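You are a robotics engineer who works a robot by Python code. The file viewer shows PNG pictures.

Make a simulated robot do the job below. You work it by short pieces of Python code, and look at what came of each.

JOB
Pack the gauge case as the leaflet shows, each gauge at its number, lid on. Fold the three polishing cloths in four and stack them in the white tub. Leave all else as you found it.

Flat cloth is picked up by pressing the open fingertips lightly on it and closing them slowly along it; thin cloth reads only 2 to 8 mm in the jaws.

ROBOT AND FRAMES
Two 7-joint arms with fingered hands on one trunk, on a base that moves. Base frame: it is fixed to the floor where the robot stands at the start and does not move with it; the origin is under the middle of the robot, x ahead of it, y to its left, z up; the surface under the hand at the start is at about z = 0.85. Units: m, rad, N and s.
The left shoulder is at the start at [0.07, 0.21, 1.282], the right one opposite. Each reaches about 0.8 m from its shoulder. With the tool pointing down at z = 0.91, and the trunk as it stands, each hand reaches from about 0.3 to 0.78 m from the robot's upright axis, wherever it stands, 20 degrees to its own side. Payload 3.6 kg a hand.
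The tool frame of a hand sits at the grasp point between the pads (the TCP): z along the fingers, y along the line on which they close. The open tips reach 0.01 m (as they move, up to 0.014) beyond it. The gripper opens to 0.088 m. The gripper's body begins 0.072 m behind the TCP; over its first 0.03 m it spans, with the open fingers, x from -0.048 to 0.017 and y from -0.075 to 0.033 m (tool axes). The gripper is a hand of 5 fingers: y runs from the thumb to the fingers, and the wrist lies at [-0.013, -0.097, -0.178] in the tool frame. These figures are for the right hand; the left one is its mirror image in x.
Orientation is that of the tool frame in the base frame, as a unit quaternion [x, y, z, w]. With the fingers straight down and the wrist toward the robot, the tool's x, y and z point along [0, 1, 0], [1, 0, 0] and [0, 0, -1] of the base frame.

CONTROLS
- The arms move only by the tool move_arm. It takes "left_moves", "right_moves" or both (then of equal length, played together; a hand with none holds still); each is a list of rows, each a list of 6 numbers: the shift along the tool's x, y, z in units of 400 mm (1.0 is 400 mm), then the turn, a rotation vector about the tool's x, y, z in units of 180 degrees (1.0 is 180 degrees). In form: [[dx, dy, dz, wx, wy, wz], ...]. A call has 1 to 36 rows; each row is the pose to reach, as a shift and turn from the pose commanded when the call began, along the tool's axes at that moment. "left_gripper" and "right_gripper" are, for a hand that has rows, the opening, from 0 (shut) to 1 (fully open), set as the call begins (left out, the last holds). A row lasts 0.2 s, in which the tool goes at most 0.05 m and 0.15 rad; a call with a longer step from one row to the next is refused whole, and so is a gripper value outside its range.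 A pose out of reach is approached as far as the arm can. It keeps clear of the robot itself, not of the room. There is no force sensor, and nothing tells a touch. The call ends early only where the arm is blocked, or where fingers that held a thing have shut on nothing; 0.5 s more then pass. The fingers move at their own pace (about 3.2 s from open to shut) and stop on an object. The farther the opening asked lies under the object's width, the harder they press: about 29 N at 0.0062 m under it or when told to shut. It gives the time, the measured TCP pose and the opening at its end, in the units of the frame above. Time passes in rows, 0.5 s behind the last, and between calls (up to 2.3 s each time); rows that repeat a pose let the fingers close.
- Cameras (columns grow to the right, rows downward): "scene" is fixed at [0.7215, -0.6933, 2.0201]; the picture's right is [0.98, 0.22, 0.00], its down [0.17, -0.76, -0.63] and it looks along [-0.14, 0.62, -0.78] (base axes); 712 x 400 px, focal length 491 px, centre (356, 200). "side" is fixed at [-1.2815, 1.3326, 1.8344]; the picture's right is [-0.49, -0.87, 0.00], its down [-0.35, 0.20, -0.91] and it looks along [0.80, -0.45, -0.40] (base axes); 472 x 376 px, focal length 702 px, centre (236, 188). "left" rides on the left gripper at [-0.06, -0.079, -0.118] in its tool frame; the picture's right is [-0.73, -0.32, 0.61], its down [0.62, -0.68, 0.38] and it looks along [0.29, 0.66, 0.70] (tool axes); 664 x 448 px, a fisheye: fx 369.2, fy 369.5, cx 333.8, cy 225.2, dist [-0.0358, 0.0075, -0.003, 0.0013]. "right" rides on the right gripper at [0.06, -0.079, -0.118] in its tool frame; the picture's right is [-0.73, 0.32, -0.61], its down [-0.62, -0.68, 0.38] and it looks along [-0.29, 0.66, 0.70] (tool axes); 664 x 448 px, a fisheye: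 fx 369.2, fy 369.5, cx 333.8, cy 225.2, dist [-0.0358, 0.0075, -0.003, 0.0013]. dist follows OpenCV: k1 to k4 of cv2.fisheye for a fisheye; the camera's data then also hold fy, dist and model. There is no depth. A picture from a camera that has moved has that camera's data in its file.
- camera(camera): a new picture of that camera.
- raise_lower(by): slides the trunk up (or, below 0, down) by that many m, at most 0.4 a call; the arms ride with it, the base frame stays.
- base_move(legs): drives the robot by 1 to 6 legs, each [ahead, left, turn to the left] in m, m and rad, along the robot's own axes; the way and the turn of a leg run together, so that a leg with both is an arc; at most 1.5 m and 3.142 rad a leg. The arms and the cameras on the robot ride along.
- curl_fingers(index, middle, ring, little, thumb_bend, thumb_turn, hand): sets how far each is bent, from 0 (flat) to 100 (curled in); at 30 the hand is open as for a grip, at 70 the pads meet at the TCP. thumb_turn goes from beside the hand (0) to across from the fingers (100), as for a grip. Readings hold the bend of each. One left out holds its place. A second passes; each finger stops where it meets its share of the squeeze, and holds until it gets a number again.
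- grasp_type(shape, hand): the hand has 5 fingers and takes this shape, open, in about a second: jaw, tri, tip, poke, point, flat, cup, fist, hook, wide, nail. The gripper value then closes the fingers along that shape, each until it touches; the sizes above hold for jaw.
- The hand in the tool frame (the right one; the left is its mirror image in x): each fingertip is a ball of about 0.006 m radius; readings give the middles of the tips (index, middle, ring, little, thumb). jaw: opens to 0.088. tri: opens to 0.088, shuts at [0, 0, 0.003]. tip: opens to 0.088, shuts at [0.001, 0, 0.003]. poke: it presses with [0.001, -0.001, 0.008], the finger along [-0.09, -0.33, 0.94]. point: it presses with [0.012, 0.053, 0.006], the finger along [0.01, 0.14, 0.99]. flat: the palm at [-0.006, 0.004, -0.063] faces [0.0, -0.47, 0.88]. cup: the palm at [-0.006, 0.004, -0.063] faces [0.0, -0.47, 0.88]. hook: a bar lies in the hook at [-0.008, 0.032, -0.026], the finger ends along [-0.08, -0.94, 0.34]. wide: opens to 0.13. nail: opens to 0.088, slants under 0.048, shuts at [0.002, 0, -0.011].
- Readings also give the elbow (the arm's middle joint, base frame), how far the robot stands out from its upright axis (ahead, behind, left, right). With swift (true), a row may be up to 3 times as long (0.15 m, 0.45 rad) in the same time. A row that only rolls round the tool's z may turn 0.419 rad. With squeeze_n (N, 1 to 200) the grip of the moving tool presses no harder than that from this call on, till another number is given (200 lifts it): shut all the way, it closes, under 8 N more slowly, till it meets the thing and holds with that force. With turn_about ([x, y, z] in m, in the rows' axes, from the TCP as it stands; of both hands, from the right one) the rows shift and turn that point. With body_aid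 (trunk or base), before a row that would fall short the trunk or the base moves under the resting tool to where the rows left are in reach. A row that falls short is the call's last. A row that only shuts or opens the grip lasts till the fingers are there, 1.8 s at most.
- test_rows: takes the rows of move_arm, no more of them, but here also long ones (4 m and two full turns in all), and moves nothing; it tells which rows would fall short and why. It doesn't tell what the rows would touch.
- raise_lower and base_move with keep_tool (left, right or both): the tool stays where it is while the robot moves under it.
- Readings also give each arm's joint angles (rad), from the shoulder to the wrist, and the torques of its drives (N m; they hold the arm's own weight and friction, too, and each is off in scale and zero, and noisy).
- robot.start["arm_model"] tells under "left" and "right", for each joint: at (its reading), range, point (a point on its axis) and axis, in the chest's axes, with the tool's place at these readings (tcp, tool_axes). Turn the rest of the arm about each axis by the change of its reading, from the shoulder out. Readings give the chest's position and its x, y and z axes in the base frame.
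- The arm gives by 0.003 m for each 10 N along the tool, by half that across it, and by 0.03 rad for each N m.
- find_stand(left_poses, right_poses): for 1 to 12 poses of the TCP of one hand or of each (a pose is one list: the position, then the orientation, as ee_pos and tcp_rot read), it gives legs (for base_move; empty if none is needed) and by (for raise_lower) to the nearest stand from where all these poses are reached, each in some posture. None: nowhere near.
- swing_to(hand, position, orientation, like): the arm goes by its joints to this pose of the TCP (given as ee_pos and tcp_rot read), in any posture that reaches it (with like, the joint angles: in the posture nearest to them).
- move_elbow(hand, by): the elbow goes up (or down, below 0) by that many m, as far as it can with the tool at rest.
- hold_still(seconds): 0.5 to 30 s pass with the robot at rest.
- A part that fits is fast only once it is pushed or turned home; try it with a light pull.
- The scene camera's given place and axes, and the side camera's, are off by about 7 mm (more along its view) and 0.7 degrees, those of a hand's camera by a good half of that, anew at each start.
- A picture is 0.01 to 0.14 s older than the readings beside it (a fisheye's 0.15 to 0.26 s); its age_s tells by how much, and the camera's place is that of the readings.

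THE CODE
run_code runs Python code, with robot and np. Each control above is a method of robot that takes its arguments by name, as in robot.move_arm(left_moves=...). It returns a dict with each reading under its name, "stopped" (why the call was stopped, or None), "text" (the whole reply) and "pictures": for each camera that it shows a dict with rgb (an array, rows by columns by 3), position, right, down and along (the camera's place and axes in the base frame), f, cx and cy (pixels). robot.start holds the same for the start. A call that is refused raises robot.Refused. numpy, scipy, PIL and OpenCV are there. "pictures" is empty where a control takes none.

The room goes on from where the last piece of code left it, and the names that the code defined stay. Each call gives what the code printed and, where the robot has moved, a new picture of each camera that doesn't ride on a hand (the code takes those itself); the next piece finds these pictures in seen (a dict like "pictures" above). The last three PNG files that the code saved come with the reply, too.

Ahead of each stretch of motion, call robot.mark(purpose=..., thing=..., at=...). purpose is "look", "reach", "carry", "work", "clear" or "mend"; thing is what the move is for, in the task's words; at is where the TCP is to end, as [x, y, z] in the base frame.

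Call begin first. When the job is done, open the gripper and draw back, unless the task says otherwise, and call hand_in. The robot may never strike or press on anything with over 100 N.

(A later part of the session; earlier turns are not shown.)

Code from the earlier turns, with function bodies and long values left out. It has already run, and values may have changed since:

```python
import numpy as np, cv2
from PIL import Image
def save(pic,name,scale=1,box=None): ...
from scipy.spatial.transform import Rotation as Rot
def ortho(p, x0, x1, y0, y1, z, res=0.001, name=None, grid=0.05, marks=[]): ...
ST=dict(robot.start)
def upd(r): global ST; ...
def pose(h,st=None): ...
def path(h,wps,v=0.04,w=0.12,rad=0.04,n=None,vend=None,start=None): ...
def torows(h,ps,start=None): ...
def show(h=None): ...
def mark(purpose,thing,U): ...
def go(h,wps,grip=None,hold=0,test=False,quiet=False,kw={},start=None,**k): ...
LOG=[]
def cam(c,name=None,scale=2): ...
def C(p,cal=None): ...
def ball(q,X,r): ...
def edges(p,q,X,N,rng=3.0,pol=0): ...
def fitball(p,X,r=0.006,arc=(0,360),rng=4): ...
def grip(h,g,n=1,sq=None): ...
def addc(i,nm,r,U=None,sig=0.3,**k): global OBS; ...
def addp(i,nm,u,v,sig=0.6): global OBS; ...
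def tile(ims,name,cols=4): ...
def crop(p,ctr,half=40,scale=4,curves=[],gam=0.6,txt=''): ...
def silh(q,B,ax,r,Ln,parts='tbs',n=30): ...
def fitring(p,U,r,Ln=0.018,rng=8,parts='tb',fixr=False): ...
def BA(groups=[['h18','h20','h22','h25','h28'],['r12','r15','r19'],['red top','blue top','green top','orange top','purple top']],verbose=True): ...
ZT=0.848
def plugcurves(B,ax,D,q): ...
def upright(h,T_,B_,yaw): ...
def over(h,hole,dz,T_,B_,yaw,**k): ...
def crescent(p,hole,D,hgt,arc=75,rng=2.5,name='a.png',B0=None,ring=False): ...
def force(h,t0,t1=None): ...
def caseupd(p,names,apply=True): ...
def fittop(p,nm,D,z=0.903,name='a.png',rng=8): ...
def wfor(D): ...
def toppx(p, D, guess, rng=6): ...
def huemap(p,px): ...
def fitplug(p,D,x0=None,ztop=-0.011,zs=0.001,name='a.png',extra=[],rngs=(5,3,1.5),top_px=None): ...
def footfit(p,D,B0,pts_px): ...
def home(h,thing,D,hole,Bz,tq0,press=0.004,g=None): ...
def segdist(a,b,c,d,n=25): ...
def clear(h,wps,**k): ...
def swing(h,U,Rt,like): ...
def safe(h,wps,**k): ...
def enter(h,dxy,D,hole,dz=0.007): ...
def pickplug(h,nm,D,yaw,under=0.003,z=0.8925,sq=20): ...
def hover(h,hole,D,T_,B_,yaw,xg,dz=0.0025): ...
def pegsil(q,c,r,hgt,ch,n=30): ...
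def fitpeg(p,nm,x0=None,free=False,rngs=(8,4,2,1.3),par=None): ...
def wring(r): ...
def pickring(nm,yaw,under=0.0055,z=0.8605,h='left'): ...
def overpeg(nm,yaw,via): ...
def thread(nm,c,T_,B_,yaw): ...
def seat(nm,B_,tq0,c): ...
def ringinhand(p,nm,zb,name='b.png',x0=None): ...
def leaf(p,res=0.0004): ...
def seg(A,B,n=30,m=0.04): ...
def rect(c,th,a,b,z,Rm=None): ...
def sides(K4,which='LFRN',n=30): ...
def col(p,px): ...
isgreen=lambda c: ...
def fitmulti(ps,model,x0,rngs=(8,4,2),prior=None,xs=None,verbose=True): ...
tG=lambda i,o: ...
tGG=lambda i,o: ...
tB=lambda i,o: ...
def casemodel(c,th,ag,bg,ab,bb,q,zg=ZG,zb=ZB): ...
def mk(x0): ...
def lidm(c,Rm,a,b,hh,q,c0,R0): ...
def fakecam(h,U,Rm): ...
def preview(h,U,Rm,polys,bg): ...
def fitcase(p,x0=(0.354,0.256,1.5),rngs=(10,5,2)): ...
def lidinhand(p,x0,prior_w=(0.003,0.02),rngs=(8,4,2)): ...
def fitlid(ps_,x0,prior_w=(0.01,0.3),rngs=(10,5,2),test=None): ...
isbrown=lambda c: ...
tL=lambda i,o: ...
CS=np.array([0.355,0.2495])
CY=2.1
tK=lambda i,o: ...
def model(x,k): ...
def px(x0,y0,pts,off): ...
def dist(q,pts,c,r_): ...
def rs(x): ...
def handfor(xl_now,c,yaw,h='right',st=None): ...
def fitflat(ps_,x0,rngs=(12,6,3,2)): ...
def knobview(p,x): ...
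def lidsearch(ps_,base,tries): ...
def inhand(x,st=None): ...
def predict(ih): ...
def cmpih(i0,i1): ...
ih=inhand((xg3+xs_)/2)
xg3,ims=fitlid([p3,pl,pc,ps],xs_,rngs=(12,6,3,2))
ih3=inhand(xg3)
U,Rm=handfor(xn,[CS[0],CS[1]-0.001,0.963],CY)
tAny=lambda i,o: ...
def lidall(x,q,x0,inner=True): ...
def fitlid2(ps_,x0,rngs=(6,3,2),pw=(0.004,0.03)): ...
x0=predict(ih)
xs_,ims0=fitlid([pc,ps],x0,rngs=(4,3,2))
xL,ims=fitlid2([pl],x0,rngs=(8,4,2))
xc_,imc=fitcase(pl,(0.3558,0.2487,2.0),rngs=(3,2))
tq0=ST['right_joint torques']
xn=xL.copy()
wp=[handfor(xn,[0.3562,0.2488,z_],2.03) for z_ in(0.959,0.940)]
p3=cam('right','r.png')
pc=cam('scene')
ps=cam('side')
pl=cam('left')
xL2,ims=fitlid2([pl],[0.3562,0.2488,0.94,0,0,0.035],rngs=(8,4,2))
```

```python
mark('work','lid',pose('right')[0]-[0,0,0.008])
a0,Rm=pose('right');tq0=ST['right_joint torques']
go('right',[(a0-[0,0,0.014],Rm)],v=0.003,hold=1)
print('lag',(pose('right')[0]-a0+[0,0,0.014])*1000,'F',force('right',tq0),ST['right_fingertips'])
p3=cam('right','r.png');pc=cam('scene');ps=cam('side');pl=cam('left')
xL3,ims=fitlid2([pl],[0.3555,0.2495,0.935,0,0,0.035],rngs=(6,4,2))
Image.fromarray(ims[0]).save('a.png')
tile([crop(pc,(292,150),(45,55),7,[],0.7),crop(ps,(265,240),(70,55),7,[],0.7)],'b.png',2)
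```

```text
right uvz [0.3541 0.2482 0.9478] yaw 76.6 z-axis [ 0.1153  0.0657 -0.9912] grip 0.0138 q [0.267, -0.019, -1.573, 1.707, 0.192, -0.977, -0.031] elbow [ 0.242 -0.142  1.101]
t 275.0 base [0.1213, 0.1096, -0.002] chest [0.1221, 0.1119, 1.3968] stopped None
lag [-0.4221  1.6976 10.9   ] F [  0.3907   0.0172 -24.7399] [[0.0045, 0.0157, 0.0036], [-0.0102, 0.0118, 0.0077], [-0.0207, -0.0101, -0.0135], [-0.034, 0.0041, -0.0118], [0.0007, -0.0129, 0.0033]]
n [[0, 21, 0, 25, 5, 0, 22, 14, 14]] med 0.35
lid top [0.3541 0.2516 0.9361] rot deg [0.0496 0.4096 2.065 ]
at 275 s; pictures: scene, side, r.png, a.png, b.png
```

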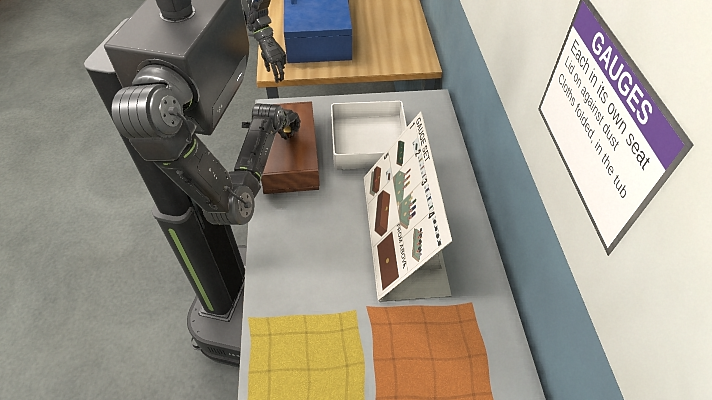

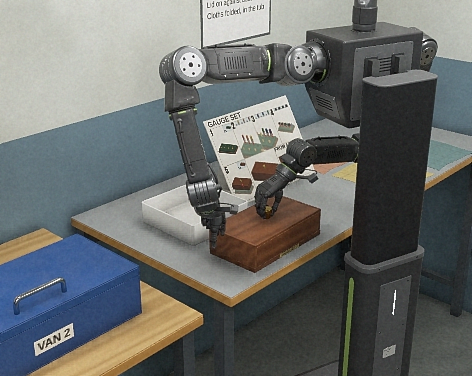

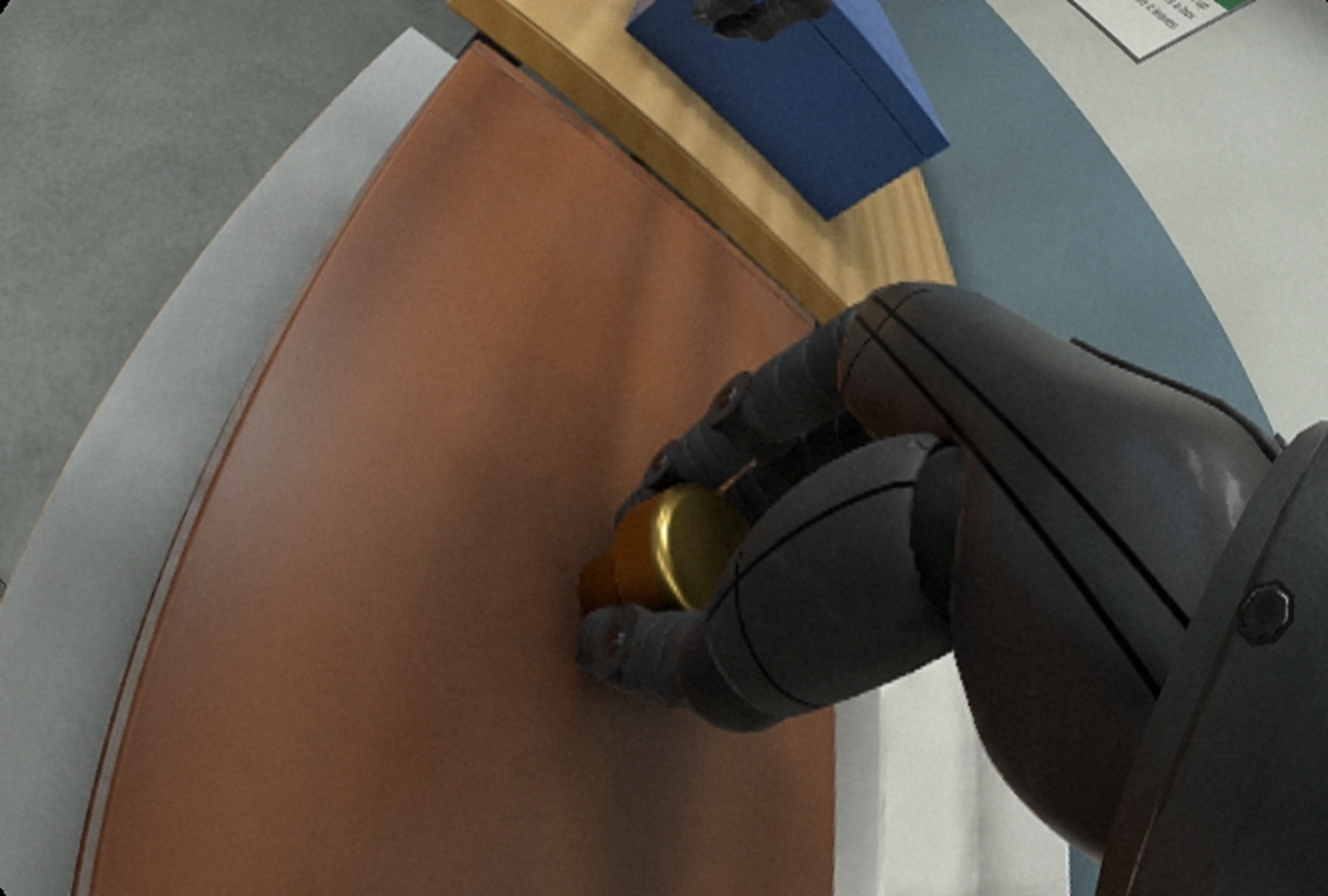

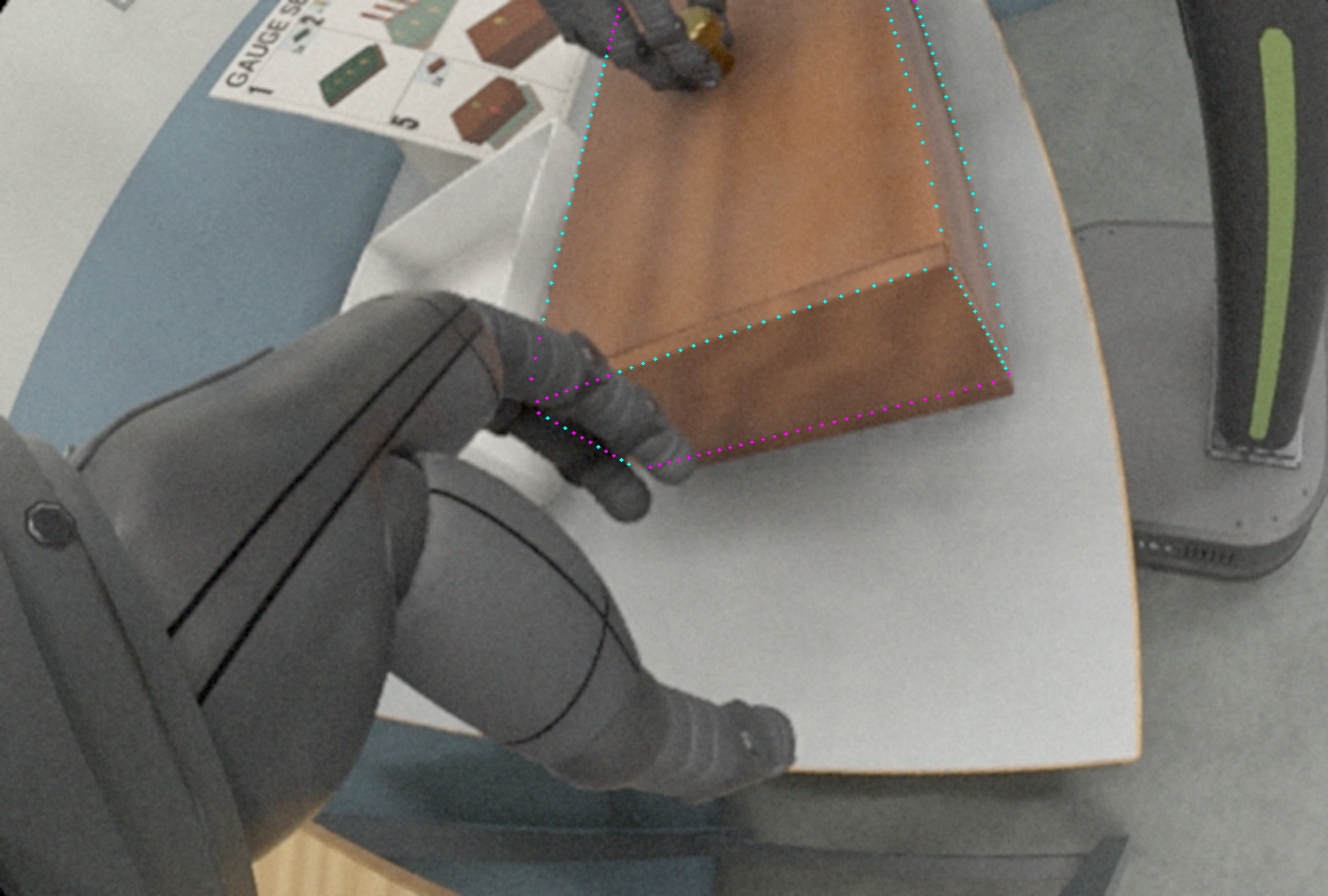

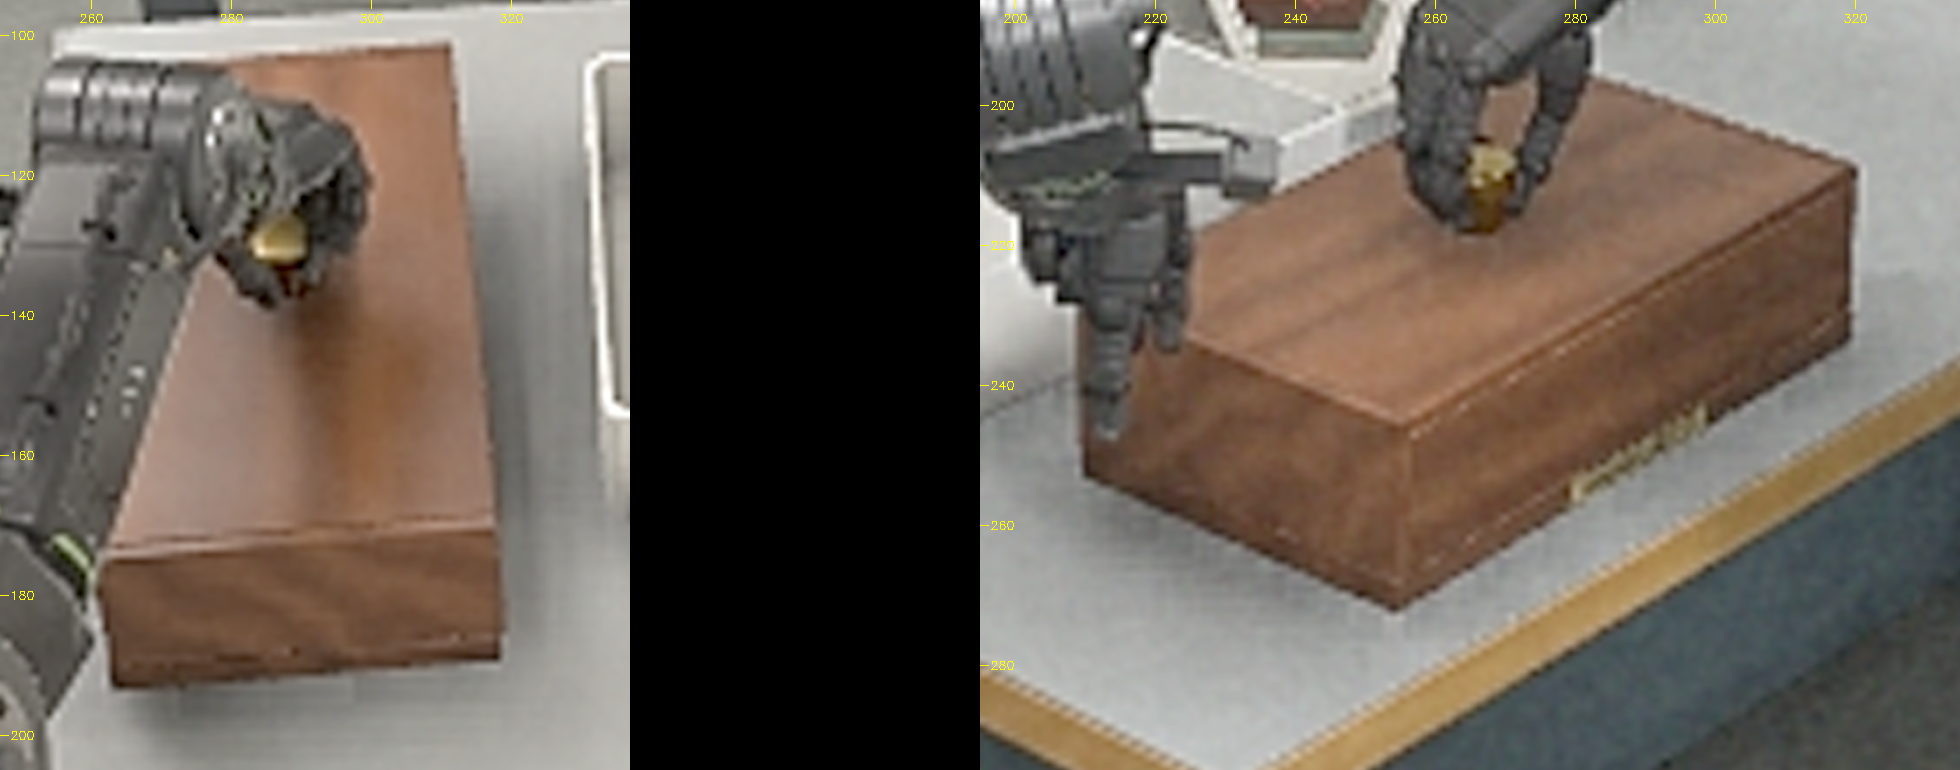

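```python
cmd=(a0-[0,0,0.014],Rm)
go('right',[(a0+[-0.0003,0.0005,0.002],Rm)],v=0.005,start=cmd,hold=1)
print('lag',(pose('right')[0]-a0-[0,0,0.002])*1000,'F',force('right',tq0),ST['right_fingertips'])
pc=cam('scene');ps=cam('side');pl=cam('left')
tile([crop(pc,(292,150),(45,55),7,[],0.7),crop(ps,(265,240),(70,55),7,[],0.7)],'b.png',2)
tile([crop(LOG[i],(440,175),(90,70),5,[],0.7) for i in(-8,-4,-1)],'a.png',2)
```

```text
right uvz [0.3542 0.2467 0.9535] yaw 76.6 z-axis [ 0.1148  0.0638 -0.9913] grip 0.0162 q [0.267, -0.01, -1.571, 1.737, 0.192, -1.002, -0.03] elbow [ 0.241 -0.145  1.101]
t 276.7 base [0.1214, 0.1096, -0.002] chest [0.1234, 0.114, 1.3966] stopped None
lag [-0.3533  0.2126  0.6   ] F [-0.7312 -0.8855  0.9021] [[0.0046, 0.0127, 0.004], [-0.0108, 0.0098, 0.0073], [-0.0206, -0.0071, -0.0111], [-0.0344, 0.0043, -0.0122], [0.0008, -0.0172, 0.0039]]
at 277 s; pictures: scene, side, b.png, a.png
```

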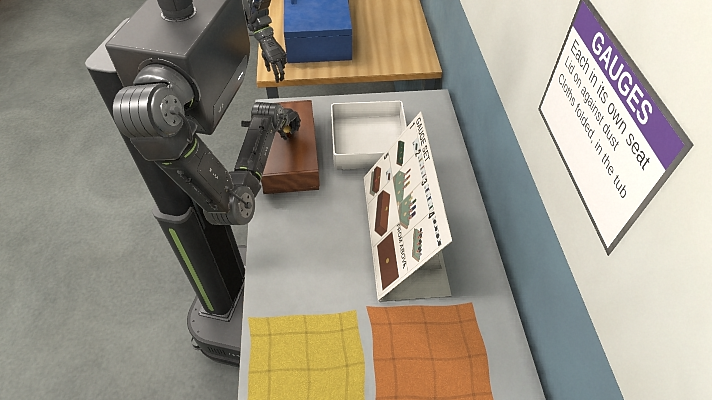

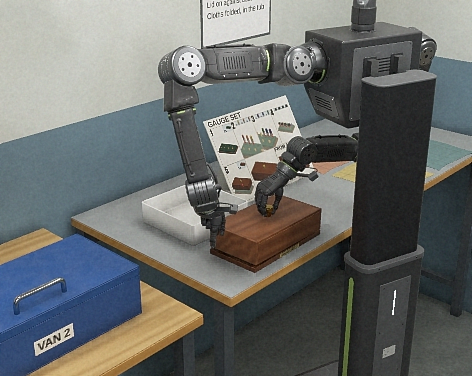

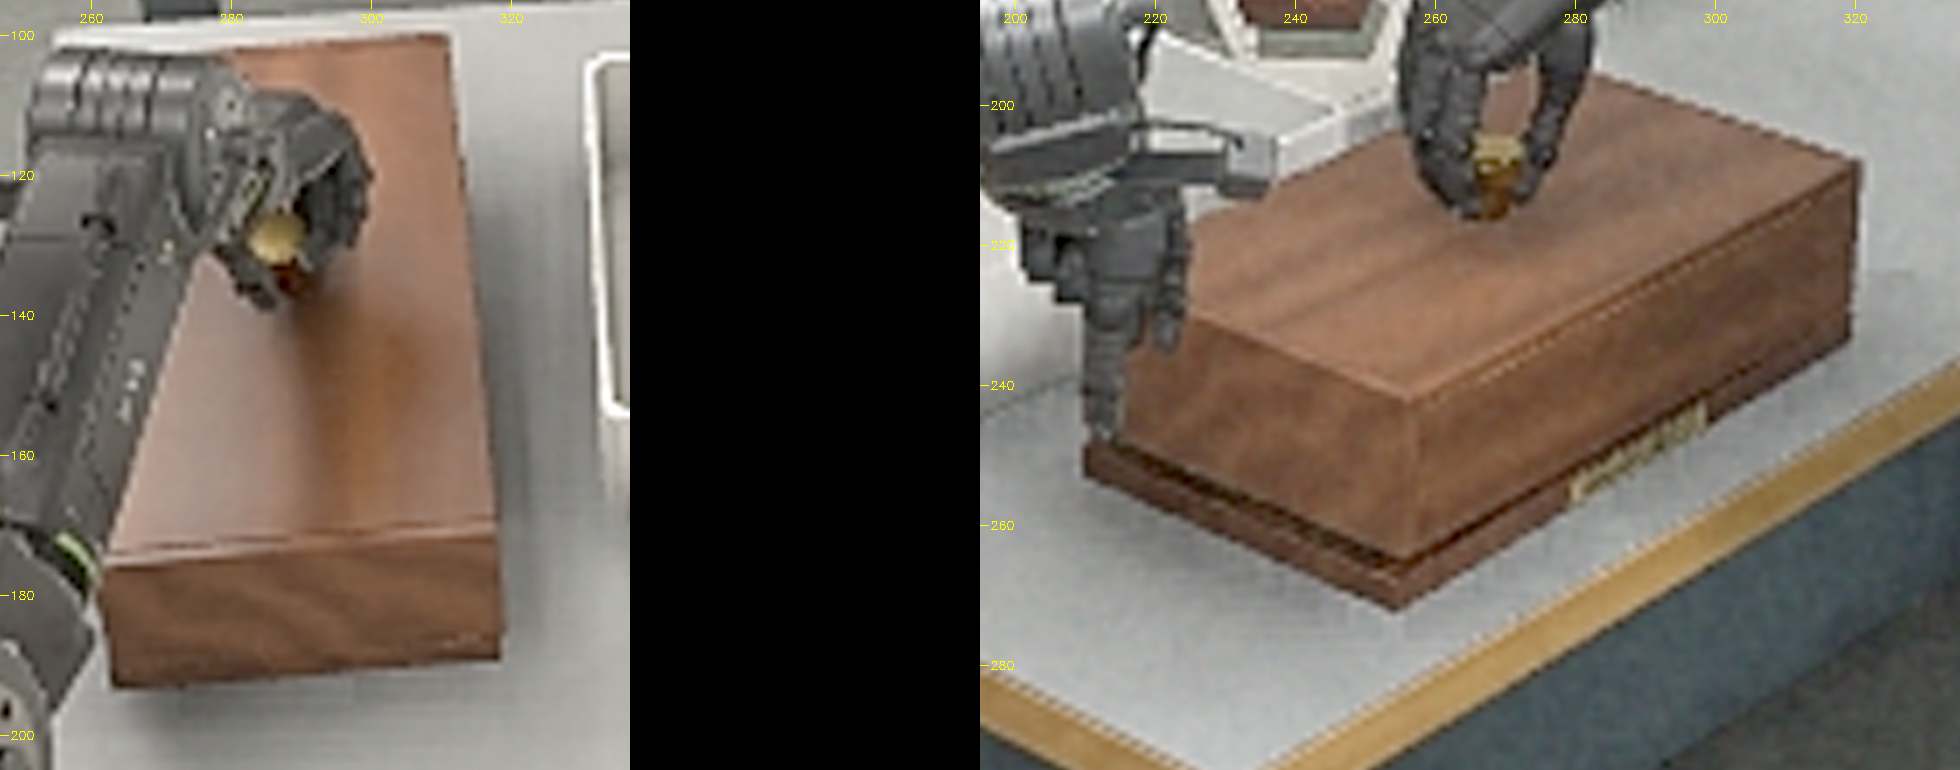

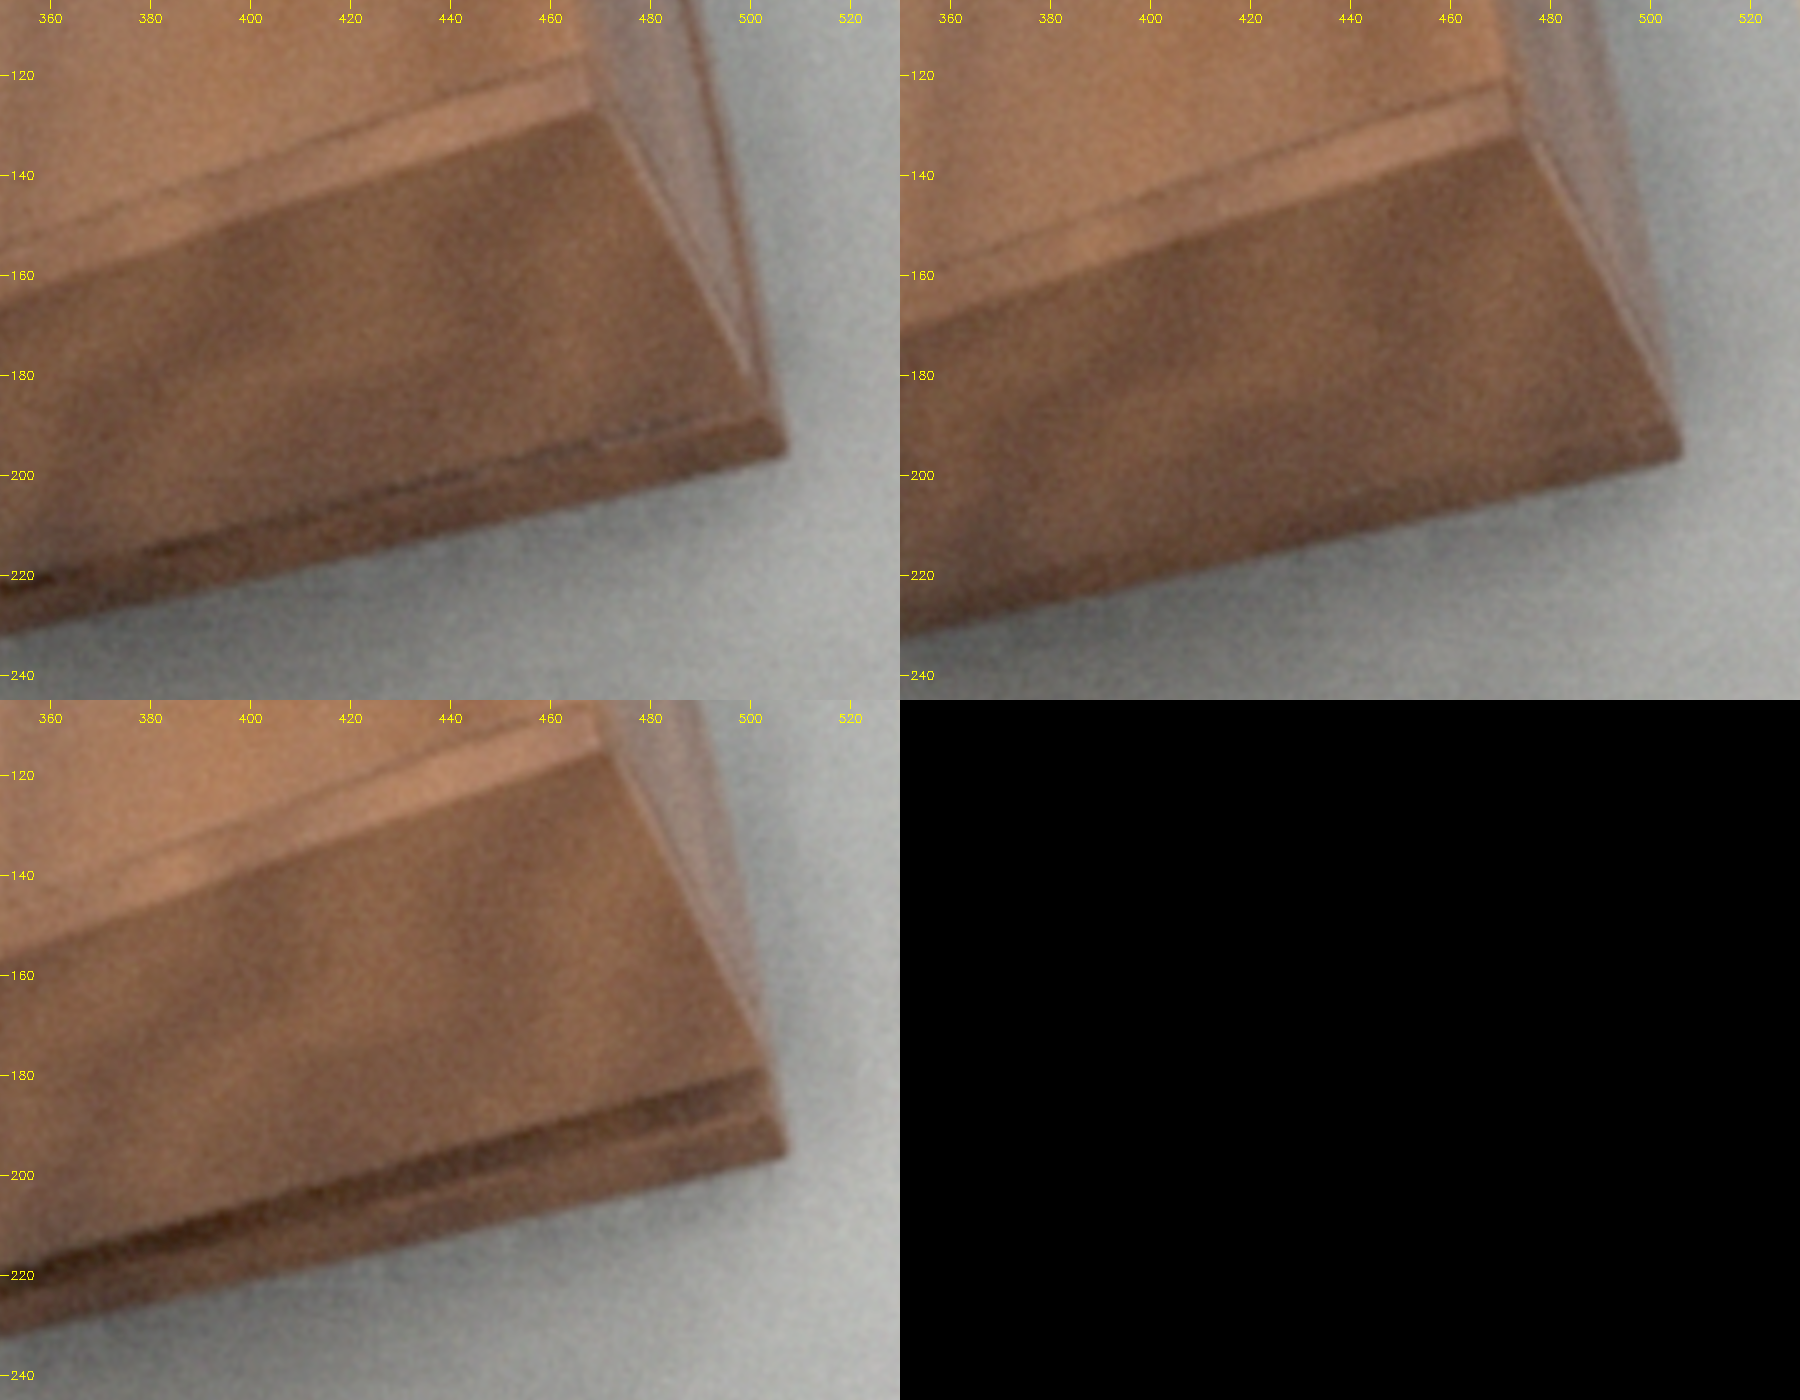

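```python
xL4,ims=fitlid2([pl],[0.3550,0.2485,0.941,0.03,0.01,0.035],rngs=(8,4,2))
xs_,_=fitlid([pc,ps],xL4,rngs=(3,2))
xn=xL4.copy()
wp=[handfor(xn,[0.3555,0.2490,z_],2.03) for z_ in(0.949,0.9335)]
print(wp[1][0])
ps_=path('right',[wp[0]],v=0.005,w=0.015);ps_+=path('right',[wp[1]],v=0.005,start=wp[0]);ps_+=[ps_[-1]]
upd(robot.move_arm(right_moves=torows('right',ps_)));show('right')
print('lag',(pose('right')[0]-wp[1][0])*1000,'F',force('right',tq0),ST['right_fingertips'])
pc=cam('scene');ps=cam('side');pl=cam('left')
tile([crop(pc,(292,150),(45,55),7,[],0.7),crop(ps,(265,240),(70,55),7,[],0.7)],'b.png',2)
tile([crop(LOG[i],(440,175),(90,70),5,[],0.7) for i in(-7,-1)],'a.png',2)
```

```text
n [[10, 22, 0, 24, 0, 0, 23, 14, 12]] med 0.25
lid top [0.3535 0.2473 0.9406] rot deg [1.3762 0.3842 2.1876]
n [[20, 30, 0, 1, 12, 9], [7, 19, 29, 4, 0, 12]] med 0.21
lid top [0.3531 0.2484 0.9415] rot deg [ 1.8977 -0.6111  2.3783]
[0.3561 0.2488 0.9464]
right uvz [0.3561 0.2488 0.9491] yaw 76.6 z-axis [ 0.1249  0.0403 -0.9914] grip 0.0165 q [0.265, -0.031, -1.574, 1.707, 0.176, -1.014, -0.03] elbow [ 0.242 -0.138  1.102]
t 278.9 base [0.1214, 0.1096, -0.002] chest [0.1233, 0.1135, 1.3967] stopped None
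lag [0.018  0.0026 2.6522] F [-1.5374 -1.8842 -5.4859] [[0.0043, 0.0131, 0.0053], [-0.0101, 0.0092, 0.0076], [-0.0215, -0.0055, -0.0108], [-0.0344, 0.0043, -0.0122], [0.0013, -0.0185, 0.0044]]
at 279 s; pictures: scene, side, b.png, a.png
```

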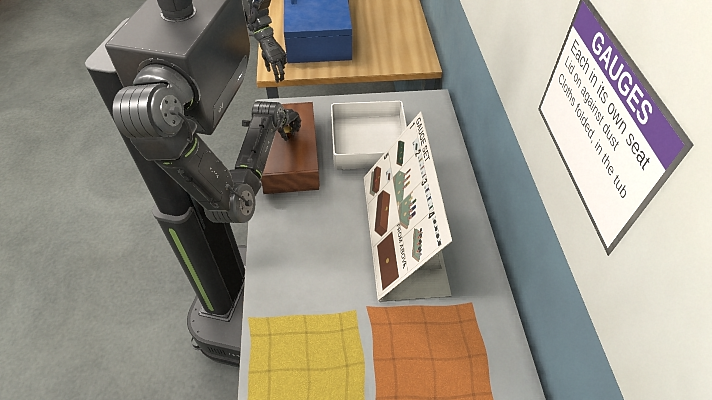

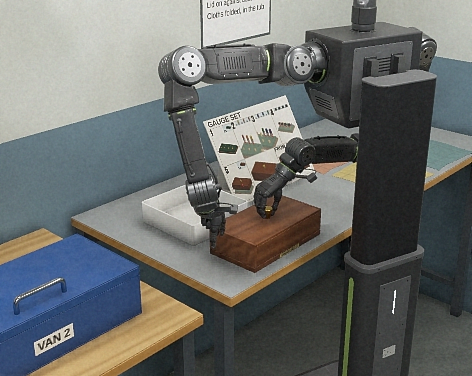

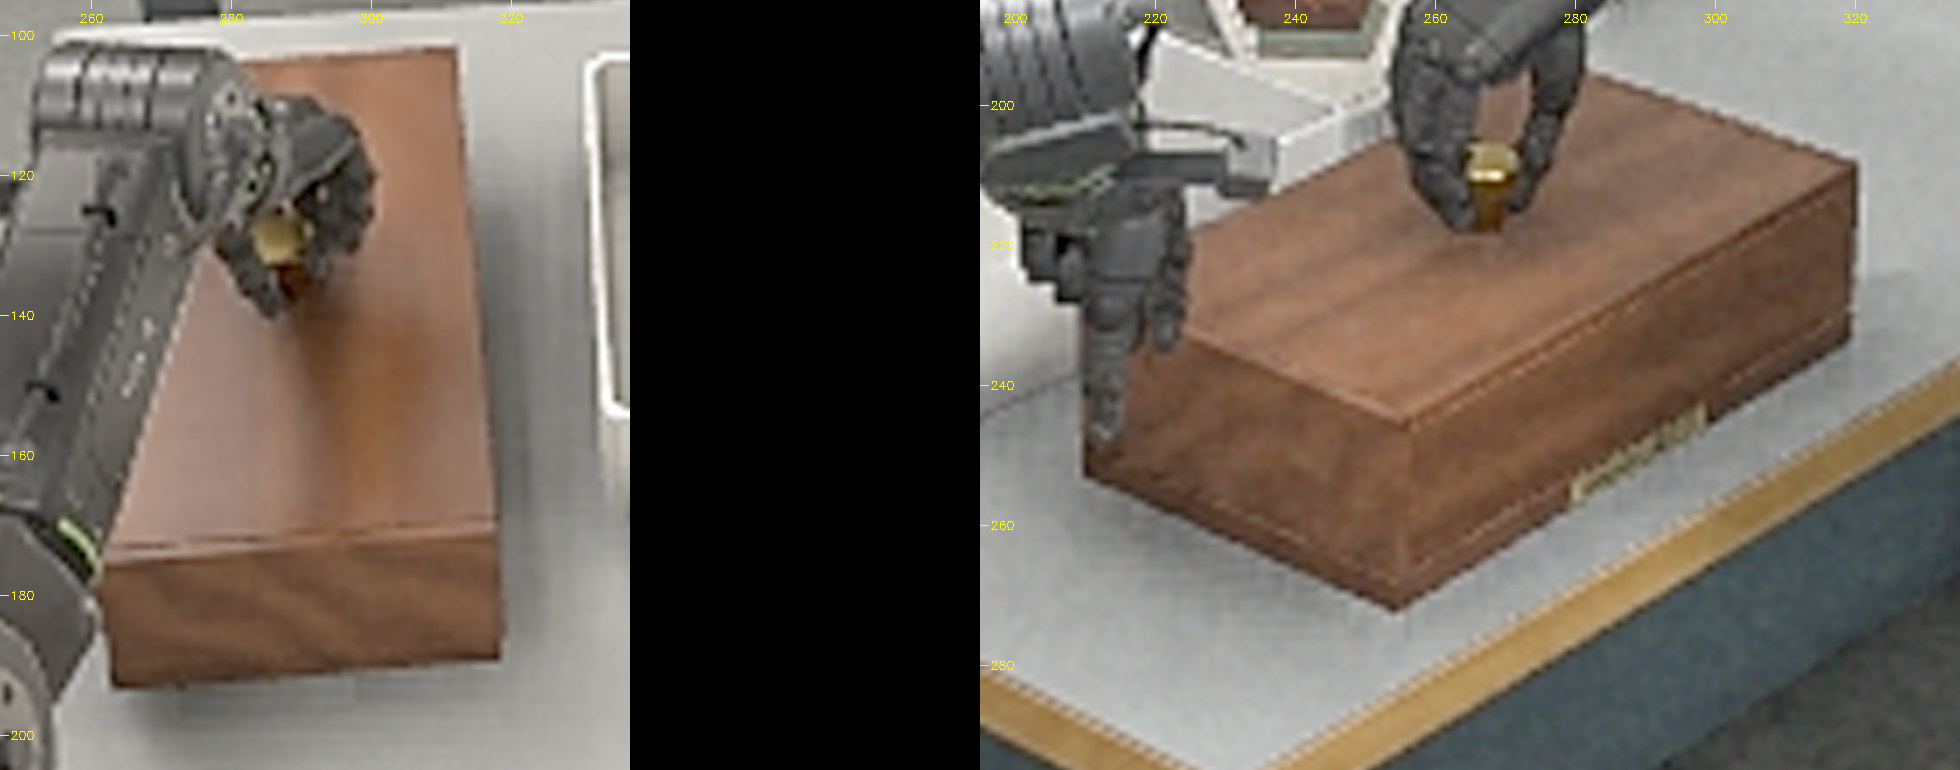

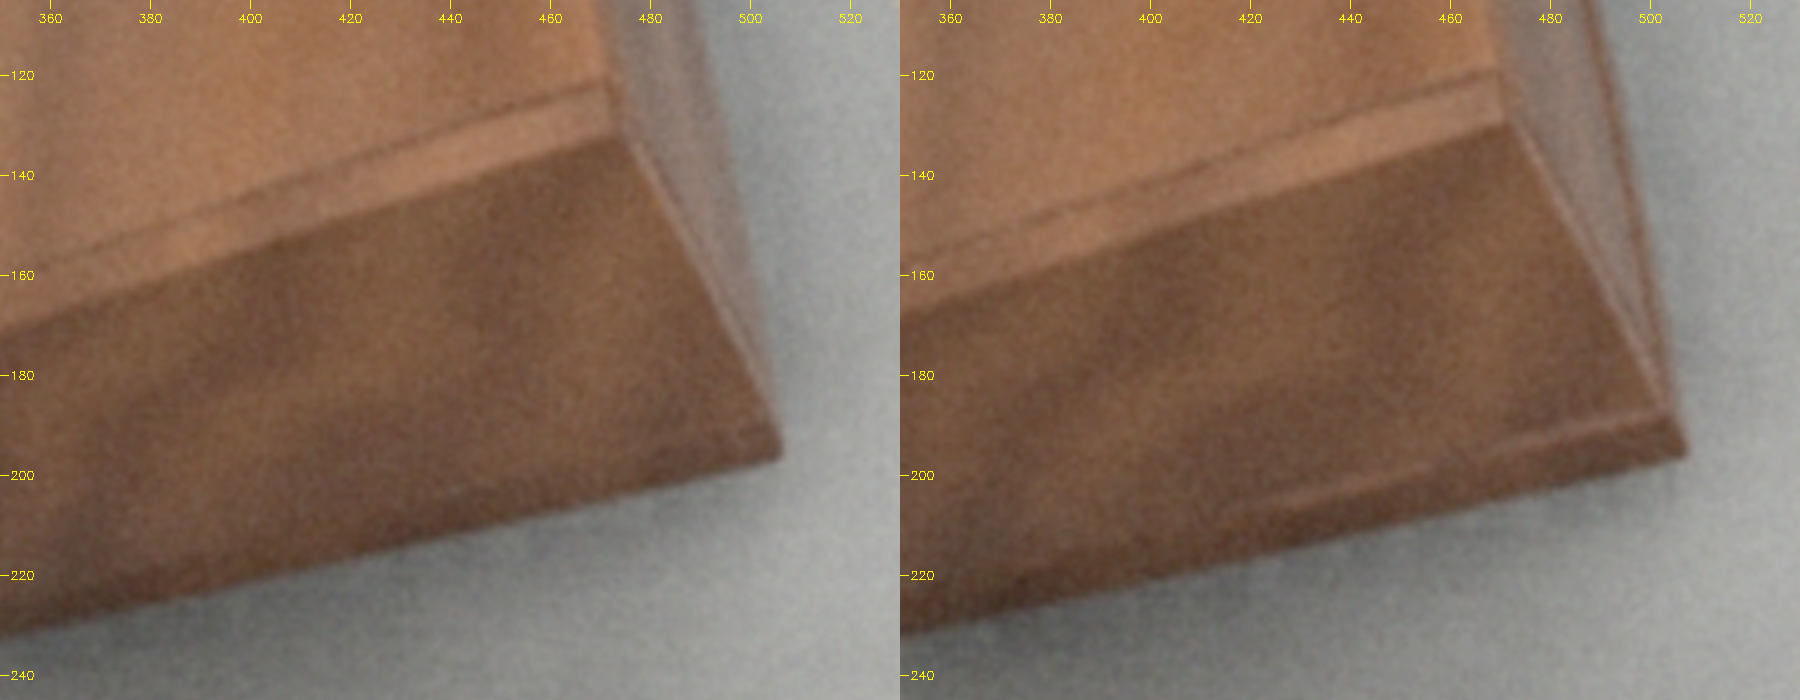

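```python
cmd=wp[1];a1=pose('right')[0]
ps_=[(cmd[0]+[0,0,dz],cmd[1]) for dz in(-0.003,-0.007,-0.010,-0.011,-0.007,-0.002,0.002)]
upd(robot.move_arm(right_moves=torows('right',ps_,cmd)));show('right')
mark('clear','lid',a1+[0,0,0.08])
grip('right',0.056/0.088)
pl=cam('left','l.png');pr=cam('right','r.png');print(ST['right_fingertips'])
```

```text
right uvz [0.3556 0.2487 0.9495] yaw 76.6 z-axis [ 0.1254  0.0422 -0.9912] grip 0.0168 q [0.264, -0.03, -1.574, 1.712, 0.175, -1.014, -0.031] elbow [ 0.242 -0.139  1.101]
t 280.9 base [0.1213, 0.1096, -0.002] chest [0.1231, 0.1137, 1.3965] stopped None
t 283.0 grip 0.0558 tips [[0.0051, 0.0344, 0.0033], [-0.0096, 0.0342, 0.0035], [-0.0001, -0.034, 0.0025]] stopped None [0.3563 0.2484 0.9483]
[[0.0051, 0.0344, 0.0033], [-0.0096, 0.0342, 0.0035], [-0.0233, 0.0344, -0.0005], [-0.0359, 0.0337, -0.0104], [-0.0001, -0.034, 0.0025]]
at 283 s; pictures: scene, side, l.png, r.png
```

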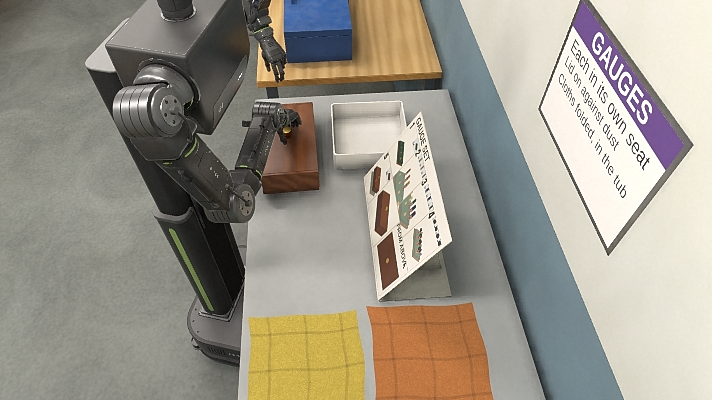

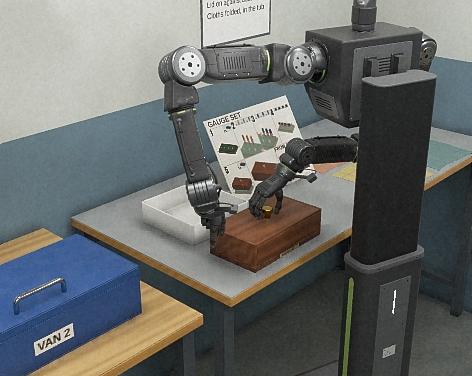

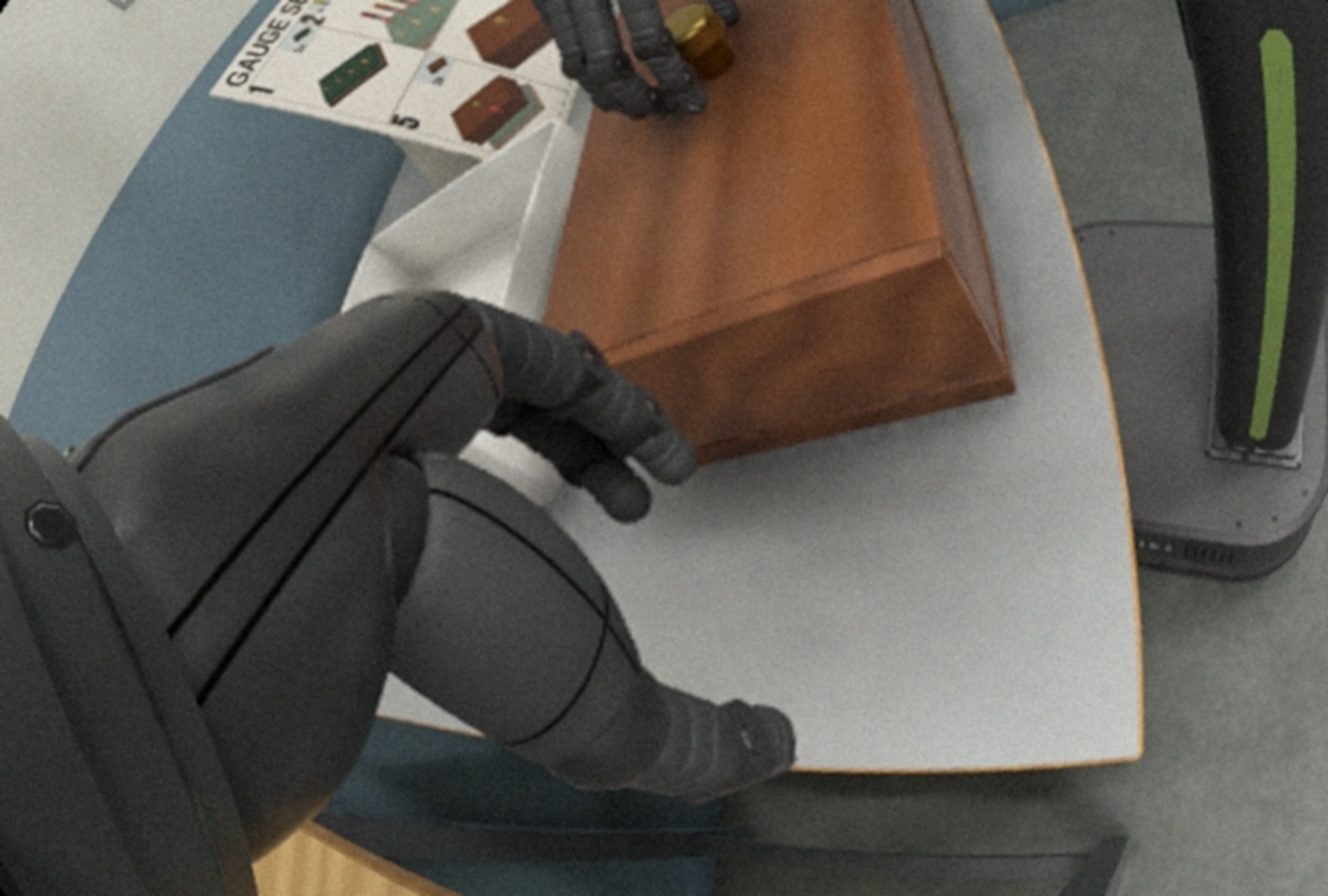

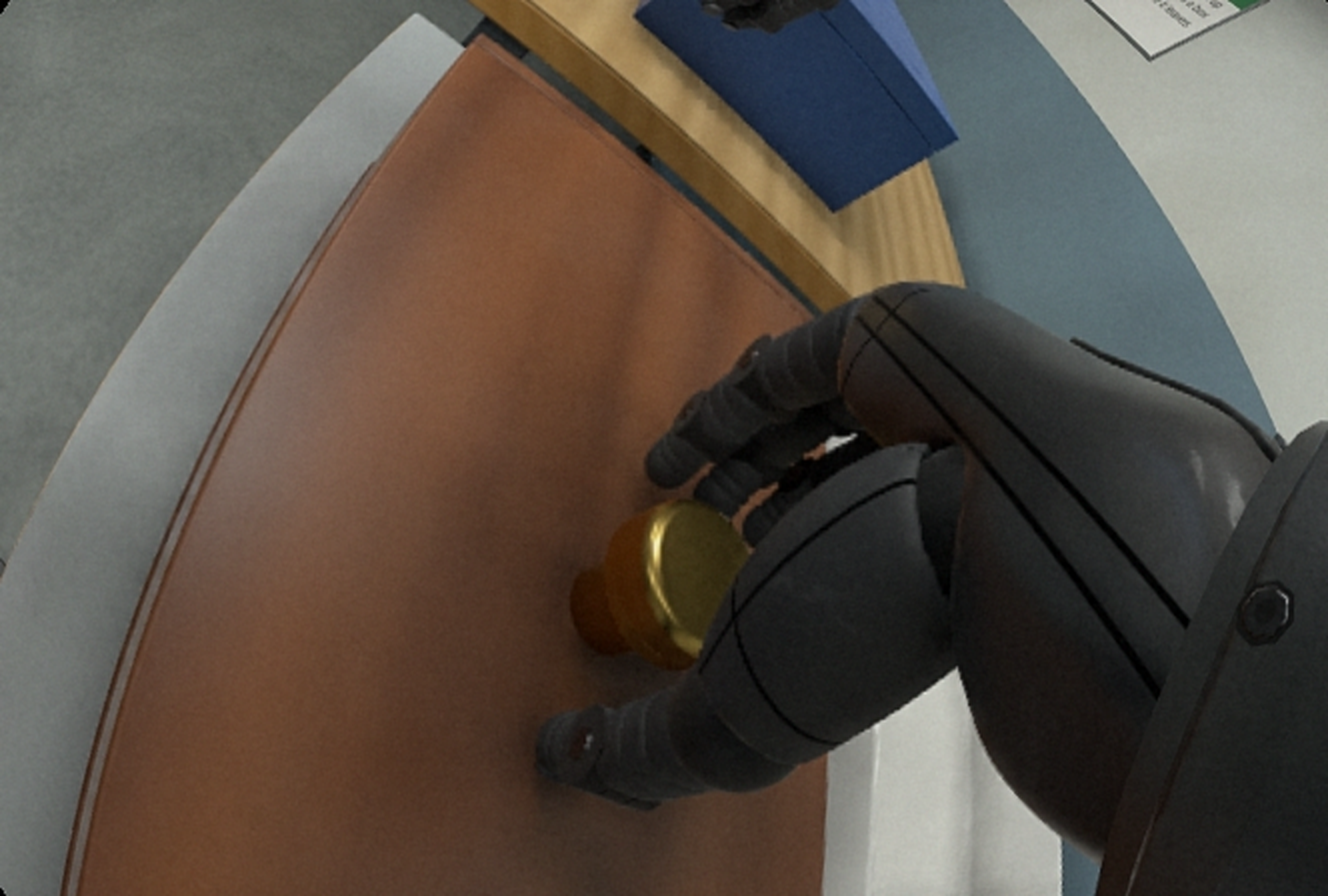

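```python
pc=cam('scene');ps=cam('side')
ortho(C(pc),0.18,0.95,-0.75,-0.2,ZT,0.0007,'a.png',0.05)
ortho(C(LOG[3]),0.18,0.7,-0.65,-0.25,ZT,0.0005,'b.png',0.05)
Image.fromarray(crop(ps,(420,160),(52,35),12,[],0.9)).save('c.png')
for h in('left','right'):
    print(h,[(j['range']) for j in robot.start['arm_model'][h]['joints']] if 'joints' in robot.start['arm_model'][h] else robot.start['arm_model'][h])
```

```text
left {'at': [0.30334, 2.36981, -0.79168, 2.36806, 1.42995, -0.22619, 0.68609], 'range': [[-1.15192, 2.96706], [-0.40143, 2.56563], [-2.56563, 2.56563], [0.03491, 2.51327], [-2.86234, 2.86234], [-1.41372, 1.41372], [-3.00197, 3.00197]], 'point': [[0.0671, 0.1405, 0.0005], [0.0671, 0.2084, 0.0006], [0.0473, 0.2725, 0.0636], [0.0249, 0.4369, 0.203], [0.1053, 0.4485, 0.1488], [0.2492, 0.4205, 0.0157], [0.2824, 0.4205, -0.0281]], 'axis': [[0.0, -1.0, -0.0015], [0.9537, -0.0004, 0.3008], [0.2156, -0.6964, -0.6845], [-0.5313, 0.5045, -0.6806], [-0.7267, 0.1416, 0.6722], [-0.5058, -0.7725, -0.384], [-0.6039, -0.0008, 0.7971]], 'slides': [False, False, False, False, False, False, False], 'tcp': [0.3465, 0.4081, -0.1619], 'tool_axes': [[0.0011, 1.0, 0.0019], [1.0, -0.0011, 0.0026], [0.0026, 0.0019, -1.0]]}
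right {'at': [1.62647, 0.16336, -1.86506, 1.52071, -2.17677, 1.2062, -1.58005], 'range': [[-1.15192, 2.96706], [-0.40143, 2.56563], [-2.56563, 2.56563], [0.03491, 2.51327], [-2.86234, 2.86234], [-1.41372, 1.41372], [-3.00197, 3.00197]], 'point': [[0.0671, -0.1442, 0.0001], [0.0671, -0.2122, 0.0], [0.1578, -0.2271, 0.0052], [0.3743, -0.2346, 0.0093], [0.4233, -0.1535, -0.0144], [0.4672, 0.0317, -0.069], [0.5004, 0.0319, -0.1129]], 'axis': [[0.0, -1.0, -0.0015], [0.0578, 0.0015, -0.9983], [0.985, -0.1626, 0.0568], [-0.0083, 0.2848, 0.9585], [0.2212, 0.9353, -0.276], [-0.7968, 0.0102, -0.6041], [0.6042, 0.0031, -0.7969]], 'slides': [False, False, False, False, False, False, False], 'tcp': [0.5645, 0.045, -0.2465], 'tool_axes': [[-0.0011, 1.0, 0.003], [1.0, 0.0011, 0.0029], [0.0029, 0.003, -1.0]]}
at 283 s; pictures: a.png, b.png, c.png
```

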